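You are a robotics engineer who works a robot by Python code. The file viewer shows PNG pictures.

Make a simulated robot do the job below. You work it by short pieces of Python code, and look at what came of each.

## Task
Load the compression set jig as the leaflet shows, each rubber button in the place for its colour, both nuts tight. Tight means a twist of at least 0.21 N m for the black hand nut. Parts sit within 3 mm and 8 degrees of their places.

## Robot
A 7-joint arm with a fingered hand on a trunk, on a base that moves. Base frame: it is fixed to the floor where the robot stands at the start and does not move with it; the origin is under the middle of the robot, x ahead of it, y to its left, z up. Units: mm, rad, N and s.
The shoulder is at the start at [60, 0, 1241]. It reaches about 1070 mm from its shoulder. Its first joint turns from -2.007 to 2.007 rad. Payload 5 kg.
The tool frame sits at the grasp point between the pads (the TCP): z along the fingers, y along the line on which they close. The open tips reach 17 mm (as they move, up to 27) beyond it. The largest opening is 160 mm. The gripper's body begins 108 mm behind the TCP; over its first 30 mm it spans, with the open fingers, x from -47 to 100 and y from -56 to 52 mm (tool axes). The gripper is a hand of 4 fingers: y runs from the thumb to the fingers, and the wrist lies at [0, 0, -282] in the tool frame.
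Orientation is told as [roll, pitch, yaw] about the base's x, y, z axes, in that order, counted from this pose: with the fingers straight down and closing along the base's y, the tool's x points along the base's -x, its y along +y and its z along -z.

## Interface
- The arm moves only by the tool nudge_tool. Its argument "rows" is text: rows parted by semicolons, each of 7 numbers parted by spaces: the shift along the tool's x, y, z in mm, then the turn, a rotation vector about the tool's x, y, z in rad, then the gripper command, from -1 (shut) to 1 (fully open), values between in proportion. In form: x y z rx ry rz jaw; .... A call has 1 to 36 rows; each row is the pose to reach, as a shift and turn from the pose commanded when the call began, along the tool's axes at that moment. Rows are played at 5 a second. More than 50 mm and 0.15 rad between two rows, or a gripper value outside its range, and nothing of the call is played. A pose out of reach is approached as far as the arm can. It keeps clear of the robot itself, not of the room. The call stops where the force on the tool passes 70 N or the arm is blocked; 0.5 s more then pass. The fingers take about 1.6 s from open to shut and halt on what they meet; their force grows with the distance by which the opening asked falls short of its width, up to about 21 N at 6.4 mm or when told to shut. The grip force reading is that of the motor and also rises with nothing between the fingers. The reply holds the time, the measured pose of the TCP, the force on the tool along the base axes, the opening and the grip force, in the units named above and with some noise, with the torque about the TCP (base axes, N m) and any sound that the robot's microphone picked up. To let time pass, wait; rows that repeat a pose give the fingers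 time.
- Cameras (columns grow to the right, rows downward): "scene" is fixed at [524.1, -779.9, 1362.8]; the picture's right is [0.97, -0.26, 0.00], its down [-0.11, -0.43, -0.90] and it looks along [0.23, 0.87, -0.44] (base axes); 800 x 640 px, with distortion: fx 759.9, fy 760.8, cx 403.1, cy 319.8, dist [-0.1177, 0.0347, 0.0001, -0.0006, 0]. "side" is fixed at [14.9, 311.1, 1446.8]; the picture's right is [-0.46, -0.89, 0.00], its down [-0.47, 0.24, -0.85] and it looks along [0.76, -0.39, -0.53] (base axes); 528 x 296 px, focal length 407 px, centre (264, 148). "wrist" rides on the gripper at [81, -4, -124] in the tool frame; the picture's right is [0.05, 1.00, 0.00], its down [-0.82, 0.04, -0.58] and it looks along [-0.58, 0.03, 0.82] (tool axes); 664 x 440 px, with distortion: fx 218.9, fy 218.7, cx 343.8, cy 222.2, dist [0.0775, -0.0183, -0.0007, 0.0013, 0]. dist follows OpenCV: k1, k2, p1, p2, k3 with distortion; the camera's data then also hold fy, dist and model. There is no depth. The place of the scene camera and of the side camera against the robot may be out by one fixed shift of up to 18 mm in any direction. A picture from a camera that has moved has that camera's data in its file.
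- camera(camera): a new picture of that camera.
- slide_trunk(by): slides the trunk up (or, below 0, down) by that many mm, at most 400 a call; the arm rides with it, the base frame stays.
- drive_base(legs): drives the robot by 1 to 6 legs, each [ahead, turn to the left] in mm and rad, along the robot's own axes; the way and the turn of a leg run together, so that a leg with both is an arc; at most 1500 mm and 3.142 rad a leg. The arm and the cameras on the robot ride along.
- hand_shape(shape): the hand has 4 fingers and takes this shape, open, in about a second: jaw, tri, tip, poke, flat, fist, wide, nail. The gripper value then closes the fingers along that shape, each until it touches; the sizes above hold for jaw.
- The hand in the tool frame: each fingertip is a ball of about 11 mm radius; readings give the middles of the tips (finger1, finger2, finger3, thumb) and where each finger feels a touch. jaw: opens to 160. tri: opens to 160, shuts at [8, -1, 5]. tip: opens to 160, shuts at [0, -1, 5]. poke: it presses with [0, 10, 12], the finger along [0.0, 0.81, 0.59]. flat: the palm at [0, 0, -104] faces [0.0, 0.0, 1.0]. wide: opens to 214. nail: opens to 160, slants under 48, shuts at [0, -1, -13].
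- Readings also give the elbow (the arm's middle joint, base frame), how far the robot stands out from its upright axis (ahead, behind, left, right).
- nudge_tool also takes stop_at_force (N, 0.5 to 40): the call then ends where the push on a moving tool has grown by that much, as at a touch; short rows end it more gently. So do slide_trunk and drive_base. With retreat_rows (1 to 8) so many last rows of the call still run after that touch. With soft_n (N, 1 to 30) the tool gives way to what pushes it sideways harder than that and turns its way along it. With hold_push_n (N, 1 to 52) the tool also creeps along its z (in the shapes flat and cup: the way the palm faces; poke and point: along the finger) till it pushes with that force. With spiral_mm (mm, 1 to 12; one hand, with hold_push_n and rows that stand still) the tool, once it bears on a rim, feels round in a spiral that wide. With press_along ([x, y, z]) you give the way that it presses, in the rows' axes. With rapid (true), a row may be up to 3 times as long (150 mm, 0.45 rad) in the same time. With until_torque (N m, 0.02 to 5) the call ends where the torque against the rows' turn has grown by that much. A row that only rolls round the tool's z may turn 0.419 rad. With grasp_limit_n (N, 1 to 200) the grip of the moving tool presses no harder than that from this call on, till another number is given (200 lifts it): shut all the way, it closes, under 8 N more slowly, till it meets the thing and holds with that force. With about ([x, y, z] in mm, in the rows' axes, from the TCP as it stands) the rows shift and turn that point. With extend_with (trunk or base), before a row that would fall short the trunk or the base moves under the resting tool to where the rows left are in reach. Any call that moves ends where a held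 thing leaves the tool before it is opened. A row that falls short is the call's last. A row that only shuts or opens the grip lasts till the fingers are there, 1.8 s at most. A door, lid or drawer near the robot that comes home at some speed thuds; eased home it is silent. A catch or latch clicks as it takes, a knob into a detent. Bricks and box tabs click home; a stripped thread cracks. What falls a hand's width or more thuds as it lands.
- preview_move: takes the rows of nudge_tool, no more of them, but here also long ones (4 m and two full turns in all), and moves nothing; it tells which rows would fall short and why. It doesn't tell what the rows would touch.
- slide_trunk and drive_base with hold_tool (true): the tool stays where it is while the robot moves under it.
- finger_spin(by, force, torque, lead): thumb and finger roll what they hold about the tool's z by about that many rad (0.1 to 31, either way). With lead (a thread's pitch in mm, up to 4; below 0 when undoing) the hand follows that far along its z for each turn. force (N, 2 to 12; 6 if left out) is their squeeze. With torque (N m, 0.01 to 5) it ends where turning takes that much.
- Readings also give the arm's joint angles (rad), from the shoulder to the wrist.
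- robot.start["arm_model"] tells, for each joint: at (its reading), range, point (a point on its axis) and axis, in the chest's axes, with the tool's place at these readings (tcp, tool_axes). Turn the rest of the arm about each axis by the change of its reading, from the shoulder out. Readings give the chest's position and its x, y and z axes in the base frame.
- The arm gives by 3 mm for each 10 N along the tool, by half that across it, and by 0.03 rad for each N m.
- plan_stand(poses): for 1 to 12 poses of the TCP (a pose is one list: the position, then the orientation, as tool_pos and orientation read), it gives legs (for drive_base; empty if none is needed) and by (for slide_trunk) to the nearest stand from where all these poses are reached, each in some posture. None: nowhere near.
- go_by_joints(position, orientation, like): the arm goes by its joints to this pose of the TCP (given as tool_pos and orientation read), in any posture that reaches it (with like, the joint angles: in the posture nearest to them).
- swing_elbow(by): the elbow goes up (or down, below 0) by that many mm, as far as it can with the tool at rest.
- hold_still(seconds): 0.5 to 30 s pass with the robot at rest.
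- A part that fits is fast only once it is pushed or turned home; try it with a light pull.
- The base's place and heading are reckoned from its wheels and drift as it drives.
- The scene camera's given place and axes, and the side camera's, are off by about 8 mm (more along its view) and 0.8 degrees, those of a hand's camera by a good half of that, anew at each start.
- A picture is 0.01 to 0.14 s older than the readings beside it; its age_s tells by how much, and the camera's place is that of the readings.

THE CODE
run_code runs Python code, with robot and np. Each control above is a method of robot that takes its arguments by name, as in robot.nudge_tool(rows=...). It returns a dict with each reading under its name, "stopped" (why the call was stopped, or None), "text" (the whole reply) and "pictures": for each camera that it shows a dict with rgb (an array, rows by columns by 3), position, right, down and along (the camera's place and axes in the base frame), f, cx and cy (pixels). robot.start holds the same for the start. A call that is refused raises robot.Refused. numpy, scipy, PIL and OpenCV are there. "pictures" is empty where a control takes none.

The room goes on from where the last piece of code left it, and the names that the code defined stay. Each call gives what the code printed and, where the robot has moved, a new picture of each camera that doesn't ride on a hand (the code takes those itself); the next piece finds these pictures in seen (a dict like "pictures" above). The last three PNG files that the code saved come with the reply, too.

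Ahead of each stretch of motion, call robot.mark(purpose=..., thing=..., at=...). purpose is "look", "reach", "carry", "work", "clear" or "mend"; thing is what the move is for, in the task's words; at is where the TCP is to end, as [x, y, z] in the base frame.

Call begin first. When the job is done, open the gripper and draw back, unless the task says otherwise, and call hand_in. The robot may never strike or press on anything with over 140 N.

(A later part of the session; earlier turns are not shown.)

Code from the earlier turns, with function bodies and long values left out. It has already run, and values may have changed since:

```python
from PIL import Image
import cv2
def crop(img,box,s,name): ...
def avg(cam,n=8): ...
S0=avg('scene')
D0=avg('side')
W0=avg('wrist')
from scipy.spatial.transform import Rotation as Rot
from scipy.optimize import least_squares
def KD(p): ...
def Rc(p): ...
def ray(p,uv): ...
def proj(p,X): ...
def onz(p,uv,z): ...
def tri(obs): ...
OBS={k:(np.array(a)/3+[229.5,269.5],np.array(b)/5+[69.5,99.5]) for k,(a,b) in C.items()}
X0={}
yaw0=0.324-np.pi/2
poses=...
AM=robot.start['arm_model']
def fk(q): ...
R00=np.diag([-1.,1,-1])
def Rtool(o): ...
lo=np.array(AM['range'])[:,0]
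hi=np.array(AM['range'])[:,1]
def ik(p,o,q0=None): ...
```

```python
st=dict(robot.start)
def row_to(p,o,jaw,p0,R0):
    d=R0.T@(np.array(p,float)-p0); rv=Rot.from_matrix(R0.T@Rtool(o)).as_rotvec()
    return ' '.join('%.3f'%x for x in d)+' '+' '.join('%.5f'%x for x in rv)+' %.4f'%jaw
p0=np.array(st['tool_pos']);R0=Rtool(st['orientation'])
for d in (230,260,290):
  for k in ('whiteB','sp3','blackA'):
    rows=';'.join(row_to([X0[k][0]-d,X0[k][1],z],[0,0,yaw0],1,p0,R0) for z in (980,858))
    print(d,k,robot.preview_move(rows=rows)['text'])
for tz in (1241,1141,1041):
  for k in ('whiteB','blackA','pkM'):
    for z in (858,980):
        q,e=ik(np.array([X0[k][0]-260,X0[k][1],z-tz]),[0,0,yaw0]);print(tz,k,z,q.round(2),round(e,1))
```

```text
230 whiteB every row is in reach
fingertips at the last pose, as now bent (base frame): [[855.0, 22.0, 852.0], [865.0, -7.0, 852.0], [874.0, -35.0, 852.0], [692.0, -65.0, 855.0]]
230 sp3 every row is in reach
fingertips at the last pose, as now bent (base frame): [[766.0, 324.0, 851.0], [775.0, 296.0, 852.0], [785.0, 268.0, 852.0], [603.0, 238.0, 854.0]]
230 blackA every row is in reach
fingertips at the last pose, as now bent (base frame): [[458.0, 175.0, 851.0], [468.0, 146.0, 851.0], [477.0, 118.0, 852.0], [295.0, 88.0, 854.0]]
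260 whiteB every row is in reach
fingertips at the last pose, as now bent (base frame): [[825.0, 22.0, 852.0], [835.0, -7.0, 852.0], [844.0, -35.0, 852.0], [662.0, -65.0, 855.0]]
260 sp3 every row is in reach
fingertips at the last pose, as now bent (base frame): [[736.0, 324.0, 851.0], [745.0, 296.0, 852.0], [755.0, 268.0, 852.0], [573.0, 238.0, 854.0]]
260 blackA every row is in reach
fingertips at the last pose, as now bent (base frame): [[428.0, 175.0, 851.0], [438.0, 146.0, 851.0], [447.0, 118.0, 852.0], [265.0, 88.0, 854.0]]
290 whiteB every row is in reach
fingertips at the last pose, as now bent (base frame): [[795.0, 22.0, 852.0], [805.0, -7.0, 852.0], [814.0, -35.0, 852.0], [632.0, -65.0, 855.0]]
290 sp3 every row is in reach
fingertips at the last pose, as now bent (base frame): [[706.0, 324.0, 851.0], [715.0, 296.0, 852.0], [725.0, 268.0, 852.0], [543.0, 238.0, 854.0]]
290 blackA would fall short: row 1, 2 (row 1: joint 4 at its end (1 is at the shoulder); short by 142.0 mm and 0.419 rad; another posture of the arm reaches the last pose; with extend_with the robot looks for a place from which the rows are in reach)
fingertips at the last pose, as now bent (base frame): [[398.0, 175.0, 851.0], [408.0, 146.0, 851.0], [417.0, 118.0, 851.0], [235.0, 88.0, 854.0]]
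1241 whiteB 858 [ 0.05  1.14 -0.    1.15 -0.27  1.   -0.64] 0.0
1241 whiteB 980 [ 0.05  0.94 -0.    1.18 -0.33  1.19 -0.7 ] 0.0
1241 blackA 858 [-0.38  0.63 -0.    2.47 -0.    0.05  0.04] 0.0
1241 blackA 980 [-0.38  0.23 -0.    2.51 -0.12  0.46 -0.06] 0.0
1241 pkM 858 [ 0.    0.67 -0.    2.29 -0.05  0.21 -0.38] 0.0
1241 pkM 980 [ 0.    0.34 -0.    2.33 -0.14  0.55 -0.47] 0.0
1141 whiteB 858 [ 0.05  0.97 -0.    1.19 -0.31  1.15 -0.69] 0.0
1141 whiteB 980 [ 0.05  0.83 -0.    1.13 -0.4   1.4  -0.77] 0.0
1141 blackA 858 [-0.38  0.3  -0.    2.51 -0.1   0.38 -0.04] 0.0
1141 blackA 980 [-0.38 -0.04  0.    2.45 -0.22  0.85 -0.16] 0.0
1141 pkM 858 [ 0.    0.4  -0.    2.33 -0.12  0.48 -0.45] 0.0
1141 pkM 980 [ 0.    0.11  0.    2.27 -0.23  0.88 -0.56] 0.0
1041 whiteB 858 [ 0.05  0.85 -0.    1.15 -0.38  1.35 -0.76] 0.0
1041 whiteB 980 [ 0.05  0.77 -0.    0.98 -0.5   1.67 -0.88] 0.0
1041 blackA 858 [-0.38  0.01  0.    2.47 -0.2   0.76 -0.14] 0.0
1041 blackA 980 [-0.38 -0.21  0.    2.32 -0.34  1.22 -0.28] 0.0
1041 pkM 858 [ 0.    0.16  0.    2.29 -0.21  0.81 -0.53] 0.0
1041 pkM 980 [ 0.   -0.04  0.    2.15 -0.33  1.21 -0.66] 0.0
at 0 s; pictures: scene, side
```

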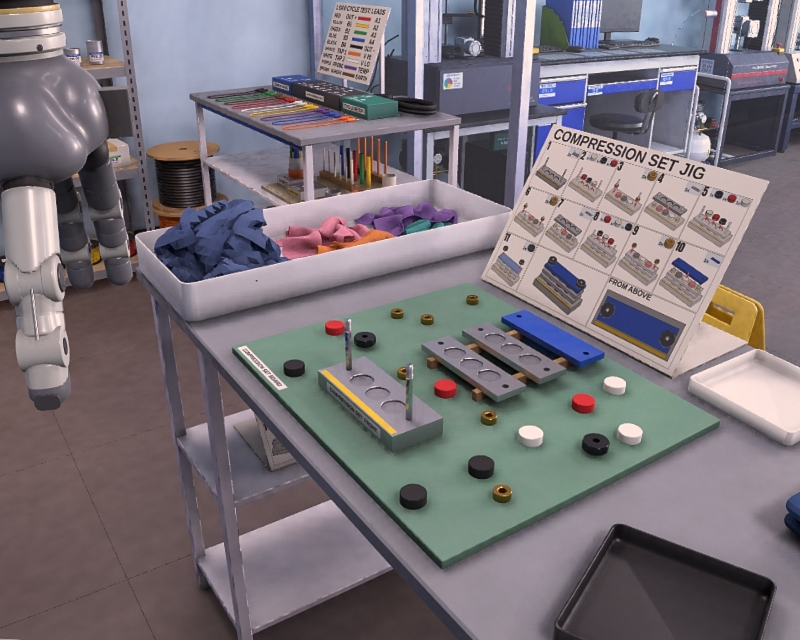

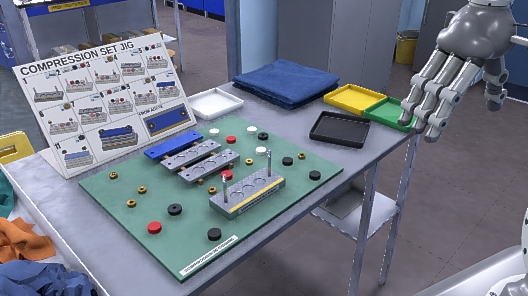

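```python
robot.mark(purpose='reach',thing='red rubber button',at=[688,223,860])
r=robot.drive_base(legs=[[230,0]]);print(r['text'])
W1=avg('wrist',4)
r=robot.slide_trunk(by=-90);print(r['text'])
r=robot.hand_shape(shape='nail');print(r['text'])
st=r
W2=avg('wrist',6)
Image.fromarray(cv2.resize(W2['rgb'],None,fx=2.2,fy=2.2,interpolation=cv2.INTER_CUBIC)).save('w.png')
```

```text
time_s: 2.0
tool_pos: [644.8, -263.7, 1123.3]
orientation: [0.0, 0.0, 0.002]
ft_force: [0.0, -0.2, 1.0]
torque: [-0.04, 0.04, -0.01]
opening: 160.0
finger_force: 0.0
shape: jaw
fingertips: [[29.9, 89.8, 7.2], [-0.3, 89.6, 6.8], [-29.7, 90.1, 7.2], [-0.2, -92.1, 4.0]]
joint angles: [0.679, 0.173, 0.031, 2.058, -0.293, 1.065, -2.501]
elbow: [375.8, -63.0, 1613.6]
trunk travel left (down, up): [-850.0, 140.0]
robot x, y, heading: [231.8, -0.0, 0.0]
stands out: [478.0, 302.0, 345.0, 375.0]
chest position: [233.8, 1.0, 1240.3]
chest axes: [[1.0, 0.0028, -0.0007], [-0.0028, 1.0, 0.0001], [0.0007, -0.0001, 1.0]]
time_s: 3.7
tool_pos: [642.6, -265.6, 1033.8]
orientation: [0.0, 0.0, 0.002]
ft_force: [0.2, 0.1, -0.5]
torque: [0.0, -0.02, 0.01]
opening: 160.0
finger_force: 0.0
shape: jaw
fingertips: [[30.1, 89.7, 6.1], [0.1, 90.7, 6.7], [-30.3, 90.2, 5.6], [-0.2, -92.1, 4.0]]
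joint angles: [0.672, 0.173, 0.023, 2.058, -0.291, 1.065, -2.503]
elbow: [376.7, -63.6, 1525.7]
trunk travel left (down, up): [-760.0, 230.0]
robot x, y, heading: [231.6, -0.0, 0.0]
stands out: [477.0, 302.0, 345.0, 375.0]
chest position: [233.5, -0.0, 1150.9]
chest axes: [[1.0, 0.0027, -0.0002], [-0.0027, 1.0, 0.0003], [0.0002, -0.0003, 1.0]]
time_s: 4.6
tool_pos: [642.4, -265.2, 1033.7]
orientation: [0.0, 0.0, 0.002]
ft_force: [0.5, -0.1, 0.1]
torque: [0.01, 0.0, -0.02]
opening: 160.0
finger_force: 0.1
shape: nail
fingertips: [[29.9, 123.1, -13.2], [0.1, 90.7, 6.7], [-30.1, 122.0, -13.7], [-0.2, -93.0, 4.0]]
joint angles: [0.672, 0.175, 0.023, 2.058, -0.291, 1.063, -2.503]
elbow: [376.7, -63.6, 1525.7]
trunk travel left (down, up): [-760.0, 230.0]
robot x, y, heading: [231.6, -0.0, 0.0]
stands out: [477.0, 302.0, 345.0, 375.0]
chest position: [233.4, 0.4, 1150.9]
chest axes: [[1.0, 0.0027, 0.0], [-0.0027, 1.0, 0.0], [0.0, 0.0, 1.0]]
at 5 s; pictures: scene, side, w.png
```

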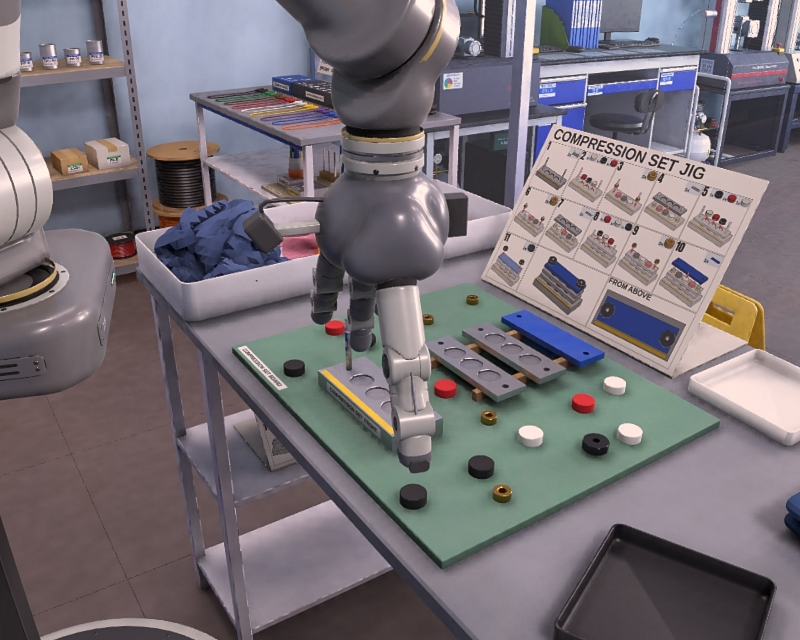

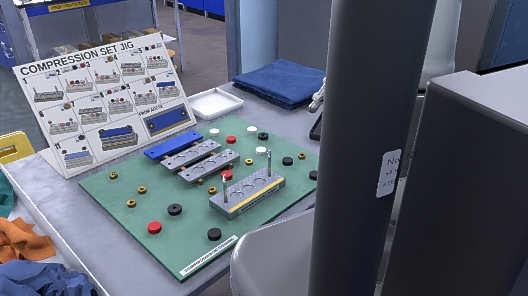

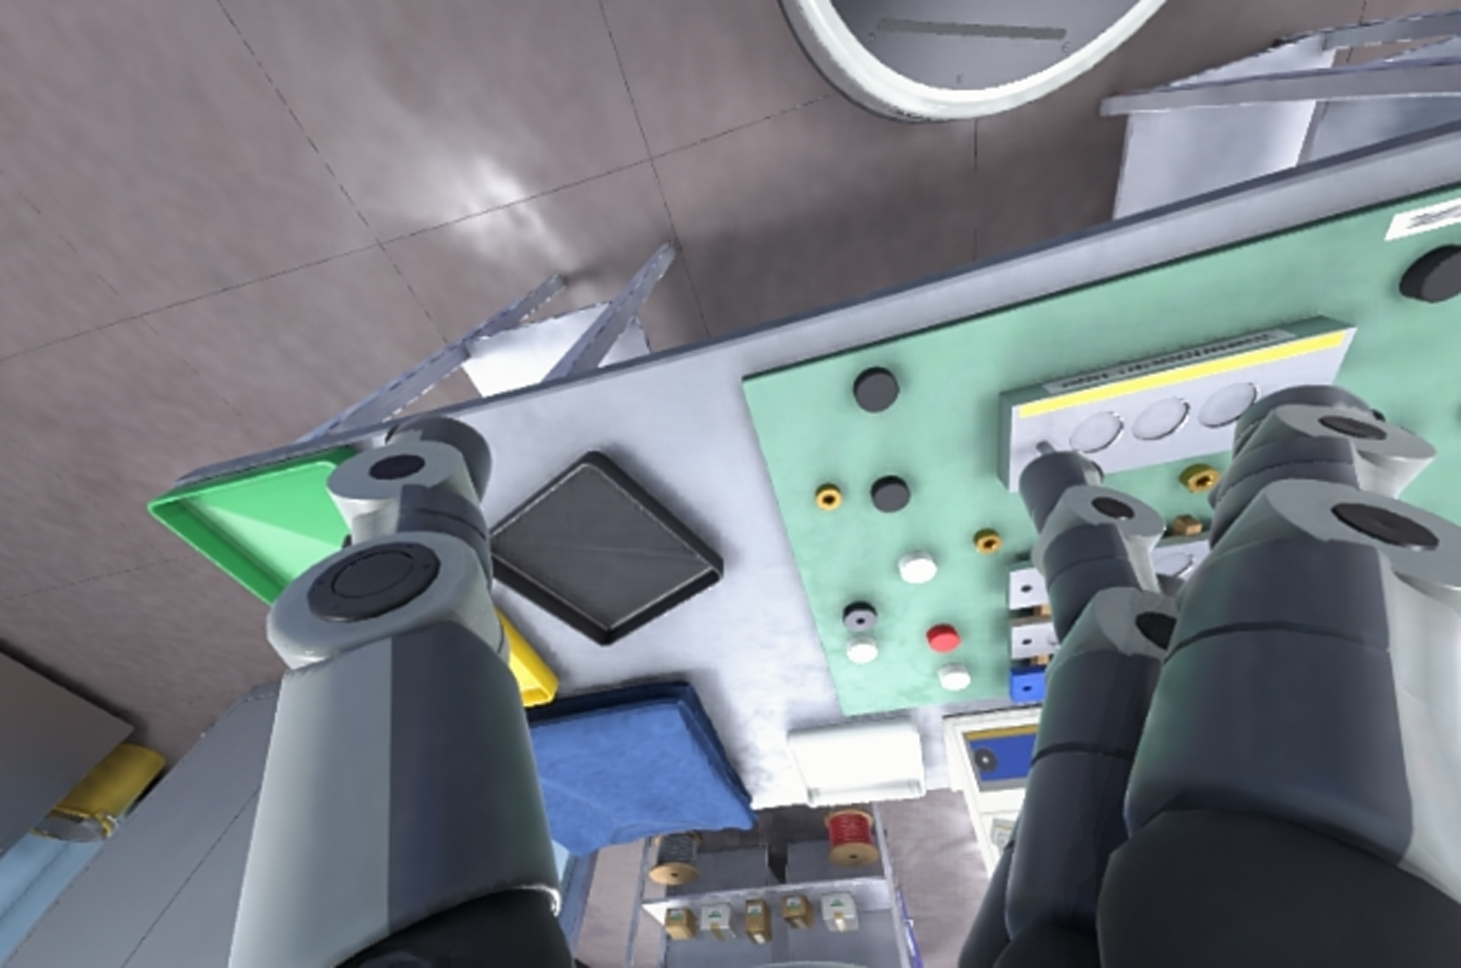

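```python
LOG=[];VIEWS=[('W0',W0,None),('W1',W1,None),('W2',W2,None)]
def jawv(op): return float(np.clip(op/80-1,-1,1))
G={'op':160.}
def brief(r):
    print('t',r['time_s'],'pos',r['tool_pos'],'ori',r['orientation'],'F',r['ft_force'],'T',r['torque'],'open',r['opening'],'ff',r['finger_force'],'stop',r['stopped'])
    print('   tips',r['fingertips'])
    keys=set(robot.start.keys())
    for l in r['text'].split('\n'):
        if l.split(':')[0] not in keys: print('   >',l)
def send(poses,verbose=True,**kw):
    global st
    p0=np.array(st['tool_pos']);R0=Rtool(st['orientation'])
    rows=';'.join(row_to(p,o,jawv(op),p0,R0) for p,o,op in poses)
    r=robot.nudge_tool(rows=rows,**kw); st=r; LOG.append(r); G['op']=poses[-1][2]
    if verbose: brief(r)
    return r
def plan(wps,step=42,astep=0.135,rnd=25,endstep=None):
    # wps: (pos, yaw or orientation, opening); rounded polyline with eased ends
    P=[np.r_[st['tool_pos'],st['orientation'],G['op']]]
    for p,o,op in wps:
        o=[0,0,o] if np.isscalar(o) else list(o); P.append(np.r_[p,o,op])
    P=np.array(P,float)
    pts=[P[0]]
    for i in range(1,len(P)-1):
        a,b,c=P[i-1],P[i],P[i+1]
        la=max(np.linalg.norm((b-a)[:3]),1e-6);lc=max(np.linalg.norm((c-b)[:3]),1e-6)
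        A=b+(a-b)*min(rnd/la,0.5);Cc=b+(c-b)*min(rnd/lc,0.5)
        for t in np.linspace(0,1,9): pts.append((1-t)**2*A+2*t*(1-t)*b+t*t*Cc)
    pts.append(P[-1]);pts=np.array(pts);d=np.diff(pts,axis=0)
    s=np.r_[0,np.cumsum(np.maximum(np.maximum(np.linalg.norm(d[:,:3],axis=1)/step,np.linalg.norm(d[:,3:6],axis=1)/astep),1e-6))]
    L=s[-1];n=int(np.ceil(L+1.2))
    w=np.ones(n); 
    if n>=3: w[0]=0.5;w[-1]=0.3
    u=np.cumsum(w)/w.sum()*L
    out=np.array([np.interp(u,s,pts[:,j]) for j in range(7)]).T
    return [(o[:3],o[3:6],o[6]) for o in out]
def go(wps,pk={},**kw): return send(plan(wps,**pk),**kw)
def look(name,n=5,s=2.2,fn='w.png'):
    w=avg('wrist',n);VIEWS.append((name,w,dict(pos=np.array(st['tool_pos']),ori=np.array(st['orientation']))))
    Image.fromarray(cv2.resize(w['rgb'],None,fx=s,fy=s,interpolation=cv2.INTER_CUBIC)).save(fn);return w
VIEWS[2]=('W2',W2,dict(pos=np.array(st['tool_pos']),ori=np.array(st['orientation'])))
robot.mark(purpose='reach',thing='red rubber button',at=[688,223,860])
go([([680,-20,1005],yaw0,42)])
W3=look('W3')
print(st['joint angles'],W3['position'])
```

```text
t 7.2 pos [679.1, -18.2, 1004.3] ori [-0.004, 0.0, -1.248] F [0.4, 0.2, -1.0] T [0.0, -0.02, -0.01] open 48.1 ff 0.0 stop None
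   tips [[29.9, 123.1, -13.2], [-0.7, 29.1, -12.7], [-30.1, 122.0, -13.7], [0.1, -35.0, -9.5]]
   > joints allow a turn about the tool's z of: [3.665, -2.443]
[0.22, 0.103, 0.171, 2.239, -0.271, 0.939, -0.602] [ 649.1   58.1 1132.2]
at 7 s; pictures: scene, side, w.png
```

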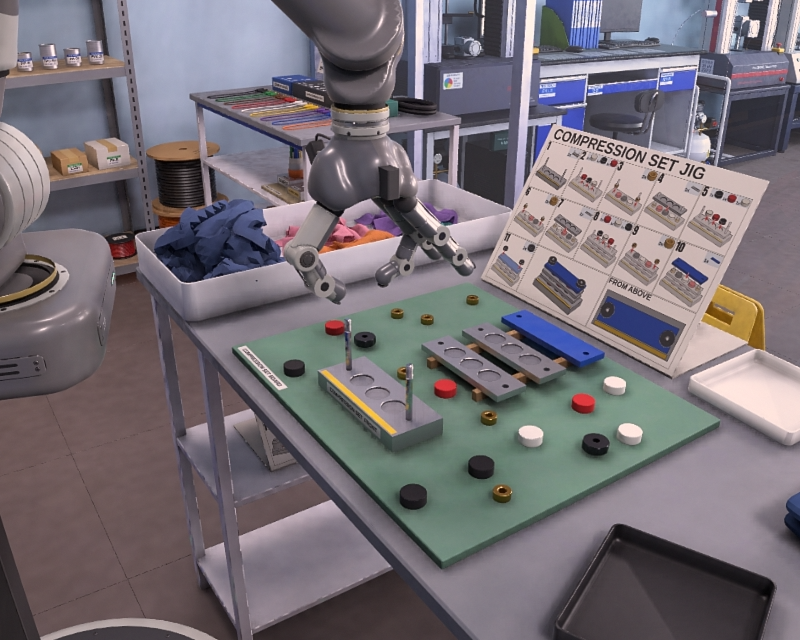

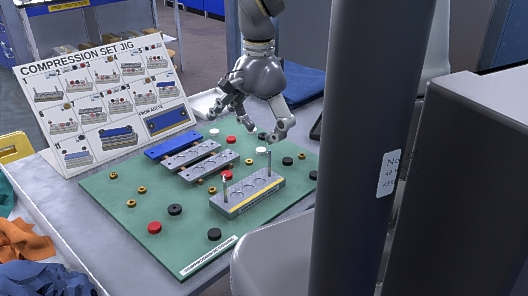

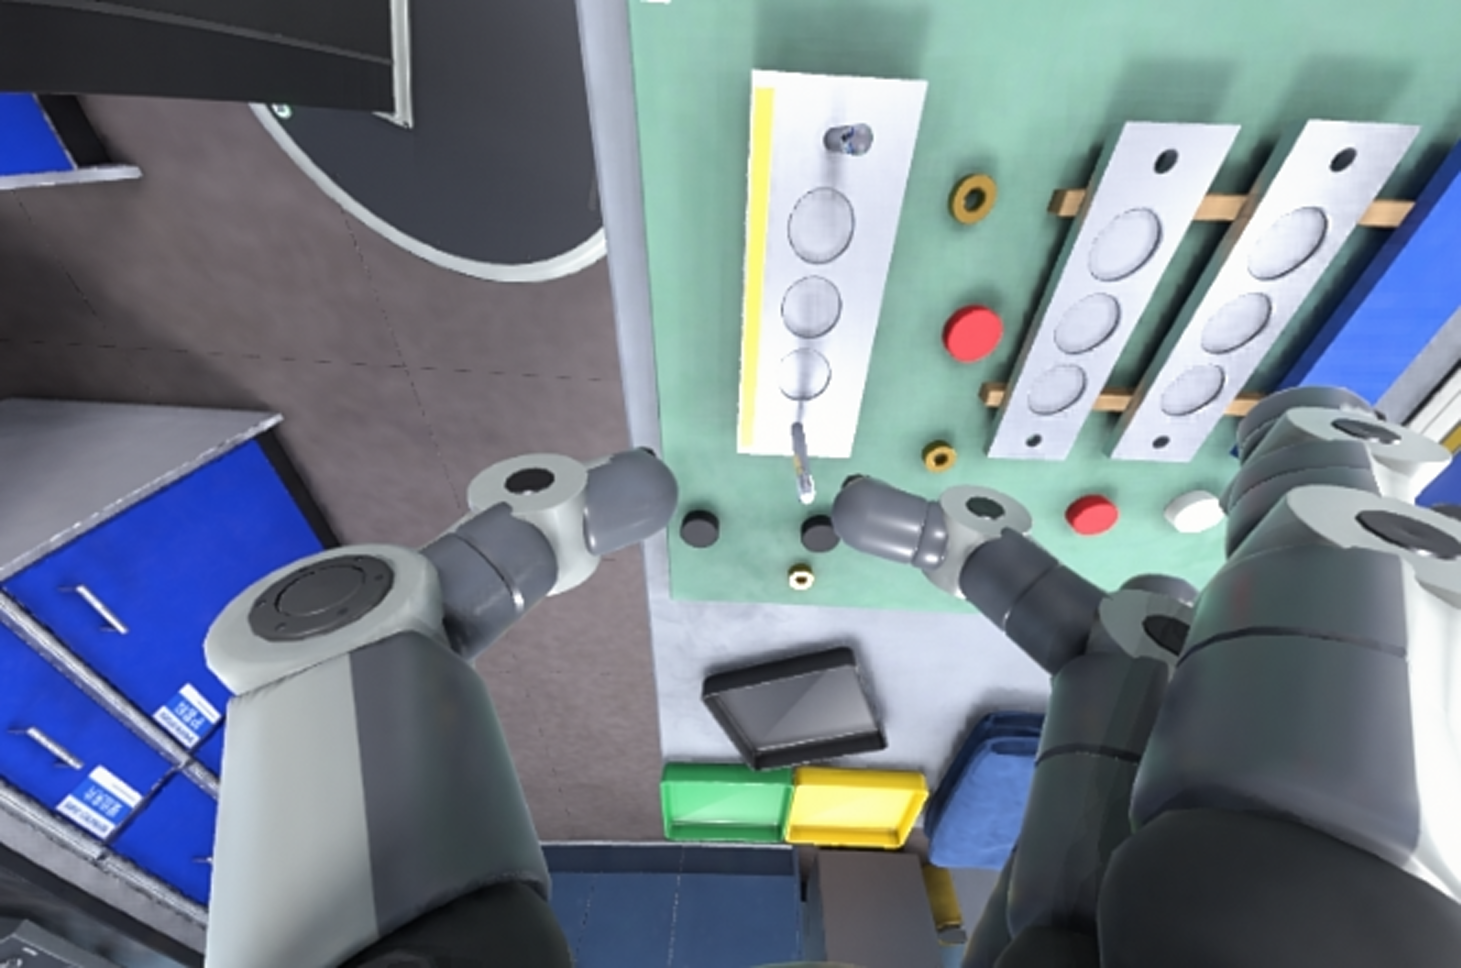

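```python
S3=avg('scene',6);D3=avg('side',6)
crop(S3['rgb'],(270,180,490,320),6.5,'a.png')
crop(W3['rgb'],(300,20,664,290),4,'b.png')
crop(W2['rgb'],(320,90,664,340),4,'c.png')
for n,w,t in VIEWS[2:]:
    R=Rtool(t['ori']);print(n,R.T@(w['position']-t['pos']),(Rc(w)@R).round(4))
```

```text
W2 [  81.2052376    -2.53759471 -126.1       ] [[ 5.260e-02  9.986e-01 -2.000e-04]
 [-8.155e-01  4.290e-02 -5.772e-01]
 [-5.764e-01  3.050e-02  8.166e-01]]
W3 [  81.87585447   -4.75826389 -127.88199005] [[ 5.250e-02  9.986e-01 -7.000e-04]
 [-8.168e-01  4.260e-02 -5.754e-01]
 [-5.746e-01  3.080e-02  8.179e-01]]
at 7 s; pictures: a.png, b.png, c.png
```

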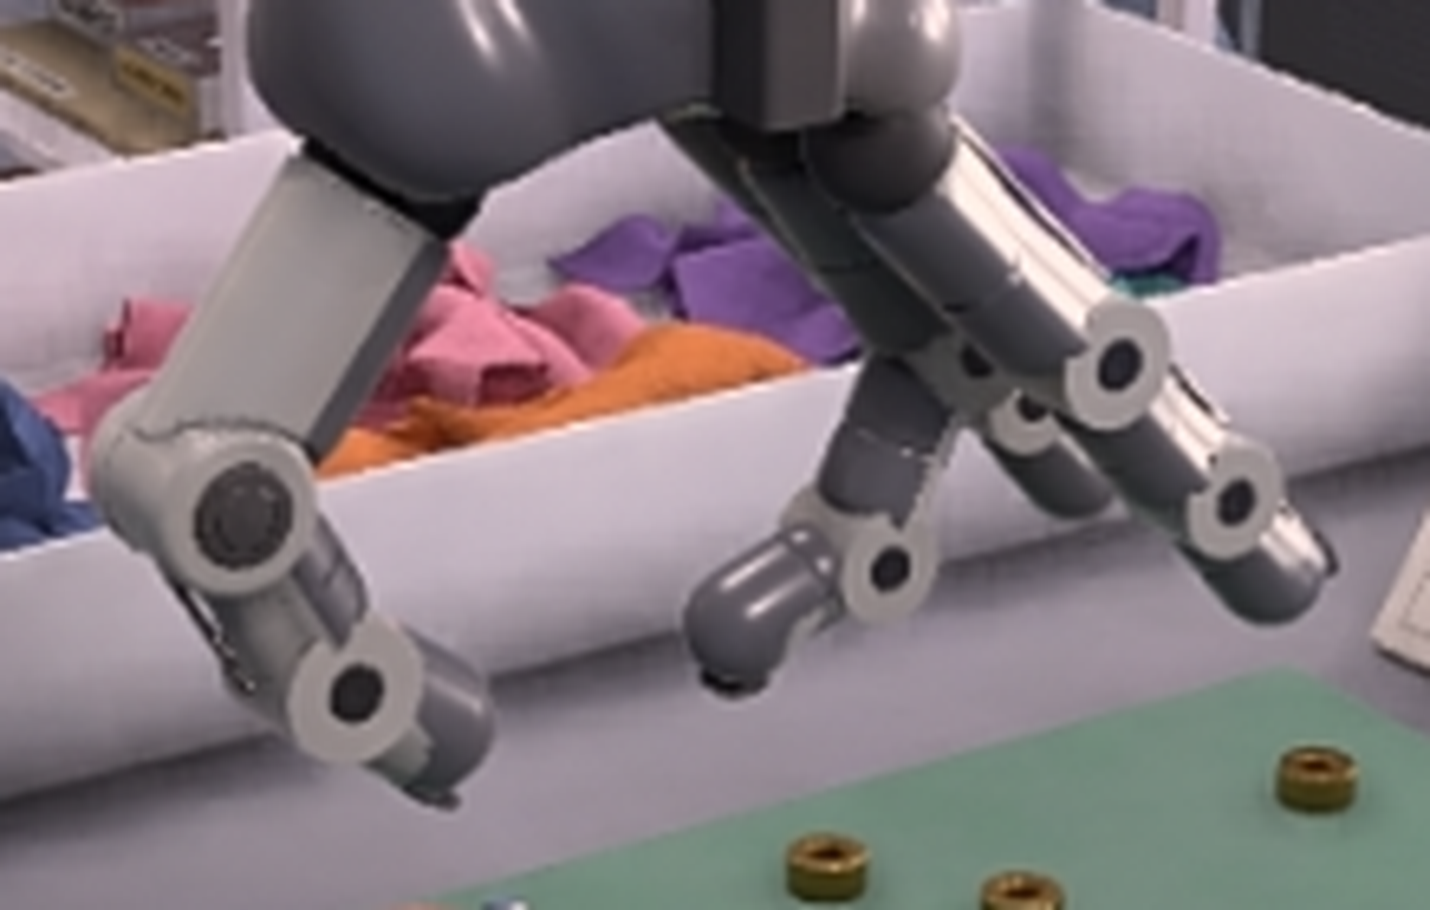

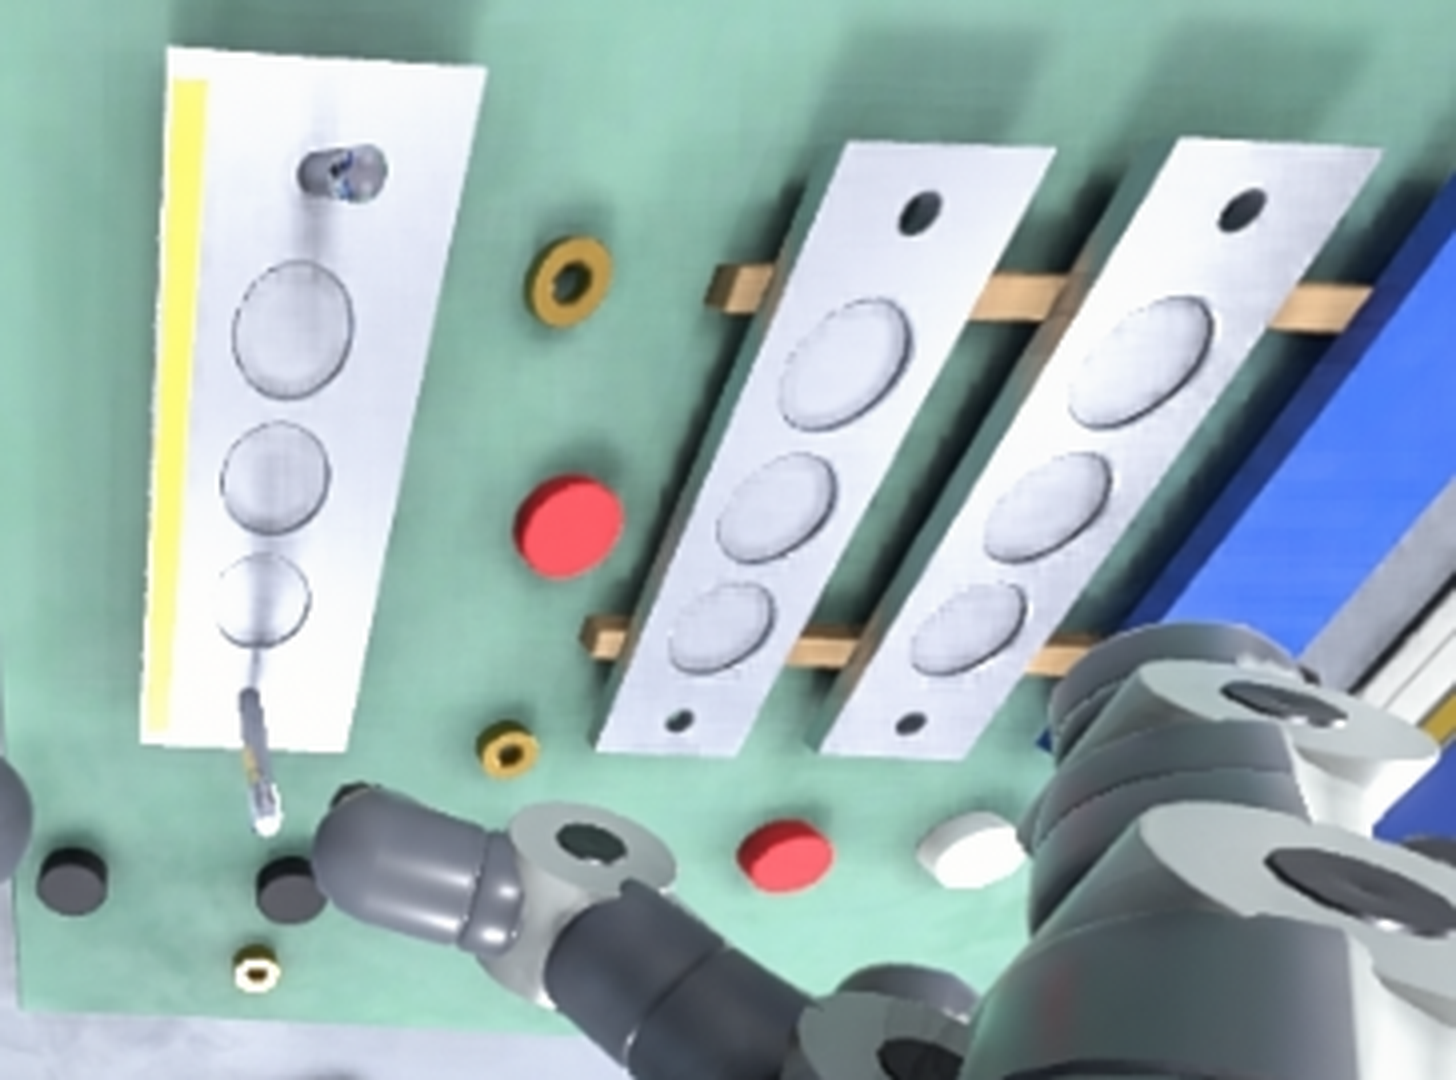

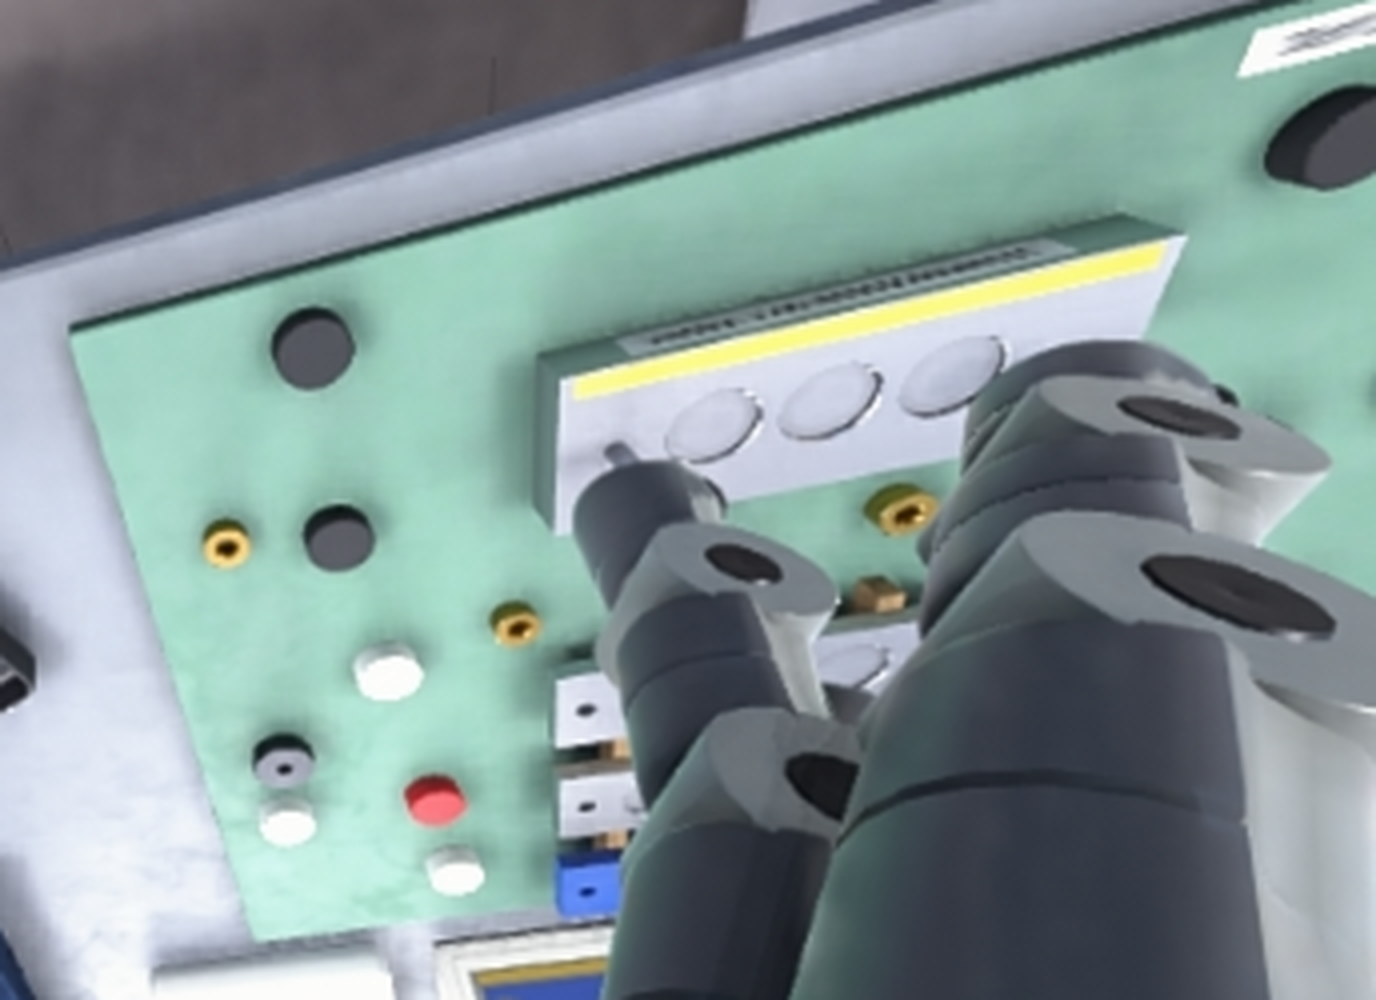

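```python
for i in range(6):
    r=robot.camera(camera='wrist');p=r['pictures']['wrist'];print(p['position'],p['along'],p['right'],p['age_s'],[k for k in r.keys()])
print(st['text'])
pp,RR,_=fk(np.array(st['joint angles']));print(pp+np.array(st['chest position']),Rot.from_matrix(RR@R00.T).as_euler('xyz'))
```

```text
[ 649.1   58.1 1132.2] [ 0.2084 -0.5361 -0.818 ] [ 0.9304  0.3666 -0.0033] 0.024 ['stopped', 'text', 'taken', 'pictures']
[ 649.1   58.1 1132.2] [ 0.2084 -0.5361 -0.818 ] [ 0.9304  0.3666 -0.0033] 0.024 ['stopped', 'text', 'taken', 'pictures']
[ 649.1   58.1 1132.2] [ 0.2084 -0.5361 -0.818 ] [ 0.9304  0.3666 -0.0033] 0.024 ['stopped', 'text', 'taken', 'pictures']
[ 649.1   58.1 1132.2] [ 0.2084 -0.5361 -0.818 ] [ 0.9304  0.3666 -0.0033] 0.024 ['stopped', 'text', 'taken', 'pictures']
[ 649.1   58.1 1132.2] [ 0.2084 -0.5361 -0.818 ] [ 0.9304  0.3666 -0.0033] 0.024 ['stopped', 'text', 'taken', 'pictures']
[ 649.1   58.1 1132.2] [ 0.2084 -0.5361 -0.818 ] [ 0.9304  0.3666 -0.0033] 0.024 ['stopped', 'text', 'taken', 'pictures']
time_s: 7.2
tool_pos: [679.1, -18.2, 1004.3]
orientation: [-0.004, 0.0, -1.248]
ft_force: [0.4, 0.2, -1.0]
torque: [0.0, -0.02, -0.01]
opening: 48.1
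finger_force: 0.0
shape: nail
fingertips: [[29.9, 123.1, -13.2], [-0.7, 29.1, -12.7], [-30.1, 122.0, -13.7], [0.1, -35.0, -9.5]]
joint angles: [0.22, 0.103, 0.171, 2.239, -0.271, 0.939, -0.602]
elbow: [369.4, -7.6, 1532.4]
joints allow a turn about the tool's z of: [3.665, -2.443]
trunk travel left (down, up): [-760.0, 230.0]
robot x, y, heading: [231.6, -0.0, 0.0]
stands out: [590.0, 302.0, 345.0, 345.0]
chest position: [233.3, 0.5, 1150.9]
chest axes: [[1.0, 0.0027, 0.0], [-0.0027, 1.0, -0.0001], [0.0, 0.0001, 1.0]]
[ 679.81530035  -20.8152357  1004.91476008] [-0.00314927  0.00260981 -1.25166255]
at 7 s; pictures: none, as the robot has not moved
```

```python
a=robot.camera(camera='wrist')['pictures']['wrist']['rgb'].astype(float);b=robot.camera(camera='wrist')['pictures']['wrist']['rgb'].astype(float);print('frame diff',np.abs(a-b).mean())
print(W1['position'],W2['position'],W0['position'])
o3={'jNL':(168,46),'jFL':(487,68),'jNR':(140,742),'jFR':(346,752),'pkL':(293,329),'pkM':(275,478),'pkR':(263,600),'studLt':(360,173),'studRt':(267,822),
'sp4':(571,281),'redB':(572,526),'sp5':(511,755),'p1L':(921,213),'p1R':(680,721),'p2L':(1243,210),'p2R':(910,723),'redC':(790,858),'blackC':(72,883),'sp6':(257,973),'mNR':(22,1008)}
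o2={'mNR':(70,332),'mFR':(256,941),'blackC':(312,351),'sp6':(227,548),'blackB':(340,543),'sp5':(519,629),'whiteA':(391,676),'nutB':(284,768),'whiteC':(288,825),'redC':(437,803),'whiteB':(457,876),'p1R':(586,710),'p2R':(587,806),'p3R':(588,892),'sp4':(908,513),'pkR':(714,425),'pkM':(831,401),'pkL':(954,376),'jNR':(560,380),'jNL':(1187,236),'jFR':(555,535)}
PO=[]
for k,(a,b) in OBS.items(): PO+=[('S',k,a),('D',k,b)]
for k,a in {'jNL':(264,300),'jFL':(405,259),'jNR':(488,501),'jFR':(638,444)}.items(): PO.append(('S',k,np.array(a)/3+[229.5,269.5]))
for k,a in {'jNL':(802,571),'jFL':(696,493),'jNR':(1078,393),'jFR':(970,337)}.items(): PO.append(('D',k,np.array(a)/5+[69.5,99.5]))
for k,a in o3.items(): PO.append(('W3',k,np.array(a)/4+[299.5,19.5]))
for k,a in o2.items(): PO.append(('W2',k,np.array(a)/4+[319.5,89.5]))
for k in ('jNL','jFL','jNR','jFR'): X0[k]=tri([({'S':S0,'D':D0}[c],uv) for c,kk,uv in PO if kk==k and c in 'SD'])[0]
def zc(k):
    if k[:3] in('red','bla','whi'): return 'btn'
    if k[:2]=='sp': return 'sp'
    if k[:3]=='nut': return 'nut'
    if k[0]=='m': return 'mat'
    if k[:2]=='pk': return 'pk'
    if k[0]=='p': return 'pl'
    if k[-1]=='t': return 'stud'
    return 'jig'
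def adj(p,d):
    q=dict(p);R=Rc(p);q['position']=p['position']+R.T@d[:3];R2=Rot.from_rotvec(d[3:]).as_matrix().T@R
    q['right'],q['down'],q['along']=R2;return q
names=list(X0);cls=sorted(set(map(zc,names)))
VV={n:w for n,w,t in VIEWS}
def unpack(x):
    cams={'S':adj(S0,x[0:6]),'D':adj(D0,x[6:12])}
    for n in ('W2','W3'): cams[n]=adj(VV[n],x[12:18])
    Z=dict(zip(cls,x[18:18+len(cls)]));xy=x[18+len(cls):].reshape(-1,2)
    return cams,Z,{k:np.r_[xy[i],Z[zc(k)]] for i,k in enumerate(names)}
def res(x):
    cams,Z,X=unpack(x)
    r=[(proj(cams[c],X[k])[0]-uv)/0.35 for c,k,uv in PO]
    return np.r_[np.concatenate(r),x[0:3]/12,x[3:6]/0.012,x[6:9]/12,x[9:12]/0.012,x[12:15]/3,x[15:18]/0.006]
x0=np.r_[np.zeros(18),[np.mean([X0[k][2] for k in names if zc(k)==c]) for c in cls],np.array([X0[k][:2] for k in names]).ravel()]
s=least_squares(res,x0,loss='soft_l1',x_scale='jac');cams,Z,X=unpack(s.x)
np.set_printoptions(suppress=True,precision=3,linewidth=150)
print(s.x[:18].reshape(3,6),Z,np.sqrt(np.mean(s.fun**2)))
print(np.sqrt(np.diag(np.linalg.inv(s.jac.T@s.jac)))[:26])
for k in names: print(k,X[k].round(1),(X[k]-X0[k]).round(1))
```

```text
frame diff 4.79348986856517
[ 562.  -267.9 1247.4] [ 561.2 -267.9 1159.8] [ 327.4 -270.4 1249.1]
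[[-10.318   0.559  -5.054   0.002   0.013  -0.003]
 [  0.216   1.096  -2.576  -0.001  -0.001  -0.001]
 [ -0.011   2.648   1.821  -0.003   0.     -0.002]] {'btn': np.float64(854.7017386896248), 'jig': np.float64(868.1898569466722), 'mat': np.float64(840.5197397156817), 'nut': np.float64(857.9528182841965), 'pk': np.float64(868.3136297708693), 'pl': np.float64(866.2289315815846), 'sp': np.float64(852.7955106452357), 'stud': np.float64(940.9163867001059)} 0.8016721113950233
[3.799 3.889 5.822 0.002 0.004 0.002 4.606 4.399 7.822 0.002 0.004 0.003 1.452 3.097 3.088 0.002 0.003 0.004 4.678 4.613 4.755 4.681 4.609 4.613
 4.679 4.278]
redA [690.7 225.2 854.7] [ 2.4  1.7 -1.9]
blackA [613.9 119.7 854.7] [ 1.1  1.4 -2.1]
nutA [724.1 171.7 858. ] [ 2.3  1.6 -1.9]
sp1 [794.7 251.8 852.8] [ 3.5  1.9 -2. ]
sp2 [833.3 219.5 852.8] [ 3.9  2.1 -2.5]
sp3 [926.1 270.  852.8] [ 5.3  2.4 -2.5]
sp4 [755.4  70.4 852.8] [ 2.9  1.1 -2.3]
redB [795.6  17.3 854.7] [ 1.7  1.8 -2.5]
sp5 [826.7 -60.  852.8] [ 2.   1.2 -2. ]
whiteA [ 859.3 -110.4  854.7] [ 2.1  1.1 -2.6]
redC [952.9 -62.3 854.7] [ 3.   0.4 -2.1]
whiteB [1014.3  -34.7  854.7] [ 4.4  0.5 -2.4]
whiteC [ 975.7 -138.9  854.7] [ 3.7  0.6 -2.8]
nutB [ 923.8 -150.6  858. ] [ 2.7  0.2 -1.8]
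blackB [ 782.  -150.9  854.7] [ 0.8  0.4 -1.8]
blackC [ 695.2 -179.8  854.7] [-0.1  0.8 -1.9]
sp6 [ 787.9 -198.7  852.8] [ 0.7  0.2 -1.4]
studLt [679.1  65.8 940.9] [ 0.2  0.9 -0.8]
studLb [679.   66.8 868.2] [ 1.4  1.1 -1.1]
studRt [723.3 -65.4 940.9] [ 0.1  0.7 -0.9]
studRb [722.9 -65.7 868.2] [ 0.8  0.6 -0.8]
p1L [819.2 109.1 866.2] [ 3.   1.3 -1.8]
p1R [862.5 -22.5 866.2] [ 2.7  1.  -1.6]
p2L [888.4 134.8 866.2] [ 3.4  1.  -1.6]
p2R [931.4   3.1 866.2] [ 3.3  0.7 -1.6]
p3L [960.5 161.6 866.2] [ 4.9  1.7 -2. ]
p3R [1003.5   29.7  866.2] [ 4.6  1.  -1.4]
mNL [536.8 216.6 840.5] [ 1.6  1.7 -2.1]
mNR [ 698.3 -272.6  840.5] [-0.4  0.4 -1.2]
mFR [1111.4 -134.2  840.5] [ 5.7 -0.2 -1.9]
mFL [948.  353.  840.5] [ 7.   3.5 -3.9]
pkL [689.4  35.5 868.3] [ 1.   2.4 -3. ]
pkM [701.1   0.8 868.3] [ 0.2  1.1 -2.2]
pkR [712.6 -33.8 868.3] [ 0.6  1.2 -2.1]
jNL [639.5  73.7 868.2] [ 1.8  1.2 -1.2]
jFL [707.3  95.7 868.2] [ 1.7  1.5 -1.4]
jNR [695.3 -95.9 868.2] [ 0.2  0.4 -0.9]
jFR [762.9 -72.8 868.2] [ 1.2 -0.5  0.1]
at 7 s; pictures: none, as the robot has not moved
```

```python
ZM=841.
OBJ={k:X[k].copy() for k in names if zc(k) in('btn','sp','nut')}
RAD={'btn':14.5,'sp':10.5,'nut':15}
ax=X['studLb']-X['studRb'];ax[2]=0;print(np.linalg.norm(ax));vJ=ax/np.linalg.norm(ax);uJ=np.array([vJ[1],-vJ[0],0]);cJ=(X['studLb']+X['studRb'])/2
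print('jig yaw',np.arctan2(uJ[1],uJ[0]))
def dbox(P,c,hu,hv,z0,z1):
    d=P-c;q=np.stack([np.abs(d@uJ)-hu,np.abs(d@vJ)-hv,np.abs(P[:,2]-(z0+z1)/2)-(z1-z0)/2],1)
    return np.linalg.norm(np.maximum(q,0),axis=1)+np.minimum(q.max(1),0)
def dcyl(P,c,r,z0,z1):
    q=np.stack([np.linalg.norm(P[:,:2]-c[:2],axis=1)-r,np.abs(P[:,2]-(z0+z1)/2)-(z1-z0)/2],1)
    return np.linalg.norm(np.maximum(q,0),axis=1)+np.minimum(q.max(1),0)
PLT={i:(X['p%dL'%i]+X['p%dR'%i])/2 for i in (1,2,3)}
def hand_pts(op,shape='nail'):
    h=op/2+11;ch=[]
    if shape=='nail':
        ch.append(([(0,h-3,-12),(0,h+22,-24),(0,h+40,-55),(0,40,-105)],[12,12,13,14]))
        ch.append(([(0,-h-3,-10),(0,-h-25,-20),(0,-h-45,-52),(0,-40,-105)],[12,13,17,17]))
    else:
        ch.append(([(0,h-1,6),(0,h+12,-18),(0,h+30,-52),(0,40,-105)],[12,12,13,14]))
        ch.append(([(0,-h-1,4),(0,-h-14,-18),(0,-h-35,-50),(0,-40,-105)],[12,13,17,17]))
    for sx in (30,-30): ch.append(([(sx,123,-13),(sx,110,-35),(sx,90,-60),(sx,45,-105)],[12,12,13,14]))
    ch.append(([(81,-4,-124),(0,0,-140)],[30,60]))
    P=[];Rr=[]
    for pts,rs in ch:
        pts=np.array(pts,float)
        for i in range(len(pts)-1):
            for t in np.linspace(0,1,5): P.append(pts[i]*(1-t)+pts[i+1]*t);Rr.append(rs[i]*(1-t)+rs[i+1]*t)
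    return np.array(P),np.array(Rr)
STACK={'top':868.}
def clearance(p,yaw,op,skip=(),gone=(),shape='nail',top=None):
    P,Rr=hand_pts(op,shape);P=P@Rtool([0,0,yaw]).T+p;D={}
    for k,c in OBJ.items():
        if k in skip or k in gone: continue
        D[k]=dcyl(P,c,RAD[zc(k)],ZM,c[2])
    if 'jig' not in skip:
        D['jig']=dbox(P,cJ,36,90,ZM,868.5);D['stack']=dbox(P,cJ,24,85,ZM,top or STACK['top'])
    for s_ in(1,-1):
        if 'stud' not in skip: D['stud%d'%s_]=dcyl(P,cJ+s_*69.5*vJ,4,ZM,941)
        D['rail%d'%s_]=dbox(P,PLT[2]+s_*47*vJ,112,6,ZM,856)
    for i in PLT:
        if 'p%d'%i not in gone and 'p%d'%i not in skip: D['p%d'%i]=dbox(P,PLT[i],24,86,ZM,866.5)
    a=np.array([982,377,834.]);n=-uJ*257+np.array([0,0,148.]);n/=np.linalg.norm(n)
    D['leaf']=(P-a)@n
    D['tray']=np.where(P[:,2]<930,400-(P-cJ)@vJ,200)
    D={k:(v-Rr).min() for k,v in D.items()};k=min(D,key=D.get);return D[k],k
for k,c in OBJ.items():
    op=2*RAD[zc(k)]+12
    s_=''
    for yw in np.arange(-4.4,1.21,0.2):
        d,w=clearance(np.r_[c[:2],ZM+3],yw,op,skip=(k,));s_+='%4d'%min(d,99)
    print('%7s'%k,s_)
print('       ',''.join('%4.1f'%abs(y) for y in np.arange(-4.4,1.21,0.2)))
```

```text
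139.53840910637777
jig yaw 0.319840896377888
   redA   23  -1  -9   0  -9  -8  -4  -1  -9  -4  -4   1   3  -3  -1  -4   1   0  14  31  24  15   6  -3  -9  -9  -7   0  10
 blackA   12   4  -2  -2   2  10  11 -11 -23 -23 -23 -23 -23  -9   1 -12  -5 -12 -12   0  -9  -1  12   2  -8 -16 -12  -9  -2
   nutA   -9  -4 -21 -23 -23 -23 -23 -23  -5 -21 -21 -12 -21 -17  -5  -7   3  -7  -4   2   0   0   7   2  -1  -1   0   5  10
    sp1    1  -6  -4   0  -7  -4 -10  -6 -10 -12  -7  -5   0  -3  -7   5  -7   3  22  22  27  22  16   9   1  -4  -6  -6  -3
    sp2   -8  -8 -12  -4 -19 -21 -12 -21 -21 -10 -21 -16  -4 -21  -3   1   2   6   0  11  23  17  13   9   4   0  -2  -2  -5
    sp3   -7  -2   0  -5 -20   0 -20 -21 -10 -21 -12  -8 -21 -29 -34 -34 -33 -35 -32 -25 -15   0  16  20  20  22  27  37  13
    sp4  -15 -15 -19 -23 -23 -23 -23 -23  -1 -19 -21 -14 -21 -19 -19 -19 -19 -19 -17 -17 -10  -4  -6  -2  -2  -6  -3  -5 -14
   redB  -22 -23 -22 -23 -21 -15  -6  -6  -3  -6  -9 -12 -21 -21 -21 -21 -21 -21 -21 -21 -14 -10  -7   1  -2 -12 -20 -23 -23
    sp5  -23 -15 -20 -20 -19 -16 -10  -8  -3 -12  -5 -10 -12  -9  -3 -13 -21 -21 -21 -21 -21 -21 -15 -21 -10 -10 -23 -23 -23
 whiteA   11   0  -5   7  -6   1  -3  -6  -3  -5  -3  -6  -9   2  -9  -4   0  -3 -21 -11 -16 -21 -15 -21 -21  -4 -15 -23  -8
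   redC   -7  -5  -4   4   1  -4 -13 -15 -15 -15 -12  -1  -3   4   8   2   0  -7 -16 -21 -17 -21 -21 -20 -16 -21 -21 -16 -21
 whiteB    0   0  -5  -8  -6 -12 -15 -15 -15 -14  -5  -5 -10 -19 -23 -24 -22 -24 -22 -15  -4 -12 -21 -11 -21 -21 -19 -21 -21
 whiteC   -8  -6   0   7  14  17   7   1   0   4  12  12   4  -4 -11 -13 -12  -8   0  -9   1  -7  -6  -5  -5  -6   0  -9  -9
   nutB  -10  -7  -1   7  11  10  14  22  21  10   1  -2  -1   0  -4  -6  -5  -2  -1   5  -5  -6  -8 -13  -8 -14 -10  -7  -2
 blackB    7   5   9  12   5   0  -4  -5  -3   0   6  12   2 -11   4  -9  -3   2 -12   1  -4  -6 -10 -23 -23 -23 -23 -23  -6
 blackC    9  11  18  28  18  11   6   8  17  29  27  14   8  12   8   8  12   7 -12 -23 -23 -22 -23 -23  -6  17  33  24  17
    sp6   14  19  13   7   0  -6 -10 -10 -10  -5   1   8  14  14  -2  -7   6  -9  -6  -3  -9  -4 -11 -11  -7 -11  -8   0   5
         4.4 4.2 4.0 3.8 3.6 3.4 3.2 3.0 2.8 2.6 2.4 2.2 2.0 1.8 1.6 1.4 1.2 1.0 0.8 0.6 0.4 0.2 0.0 0.2 0.4 0.6 0.8 1.0 1.2
at 7 s; pictures: none, as the robot has not moved
```

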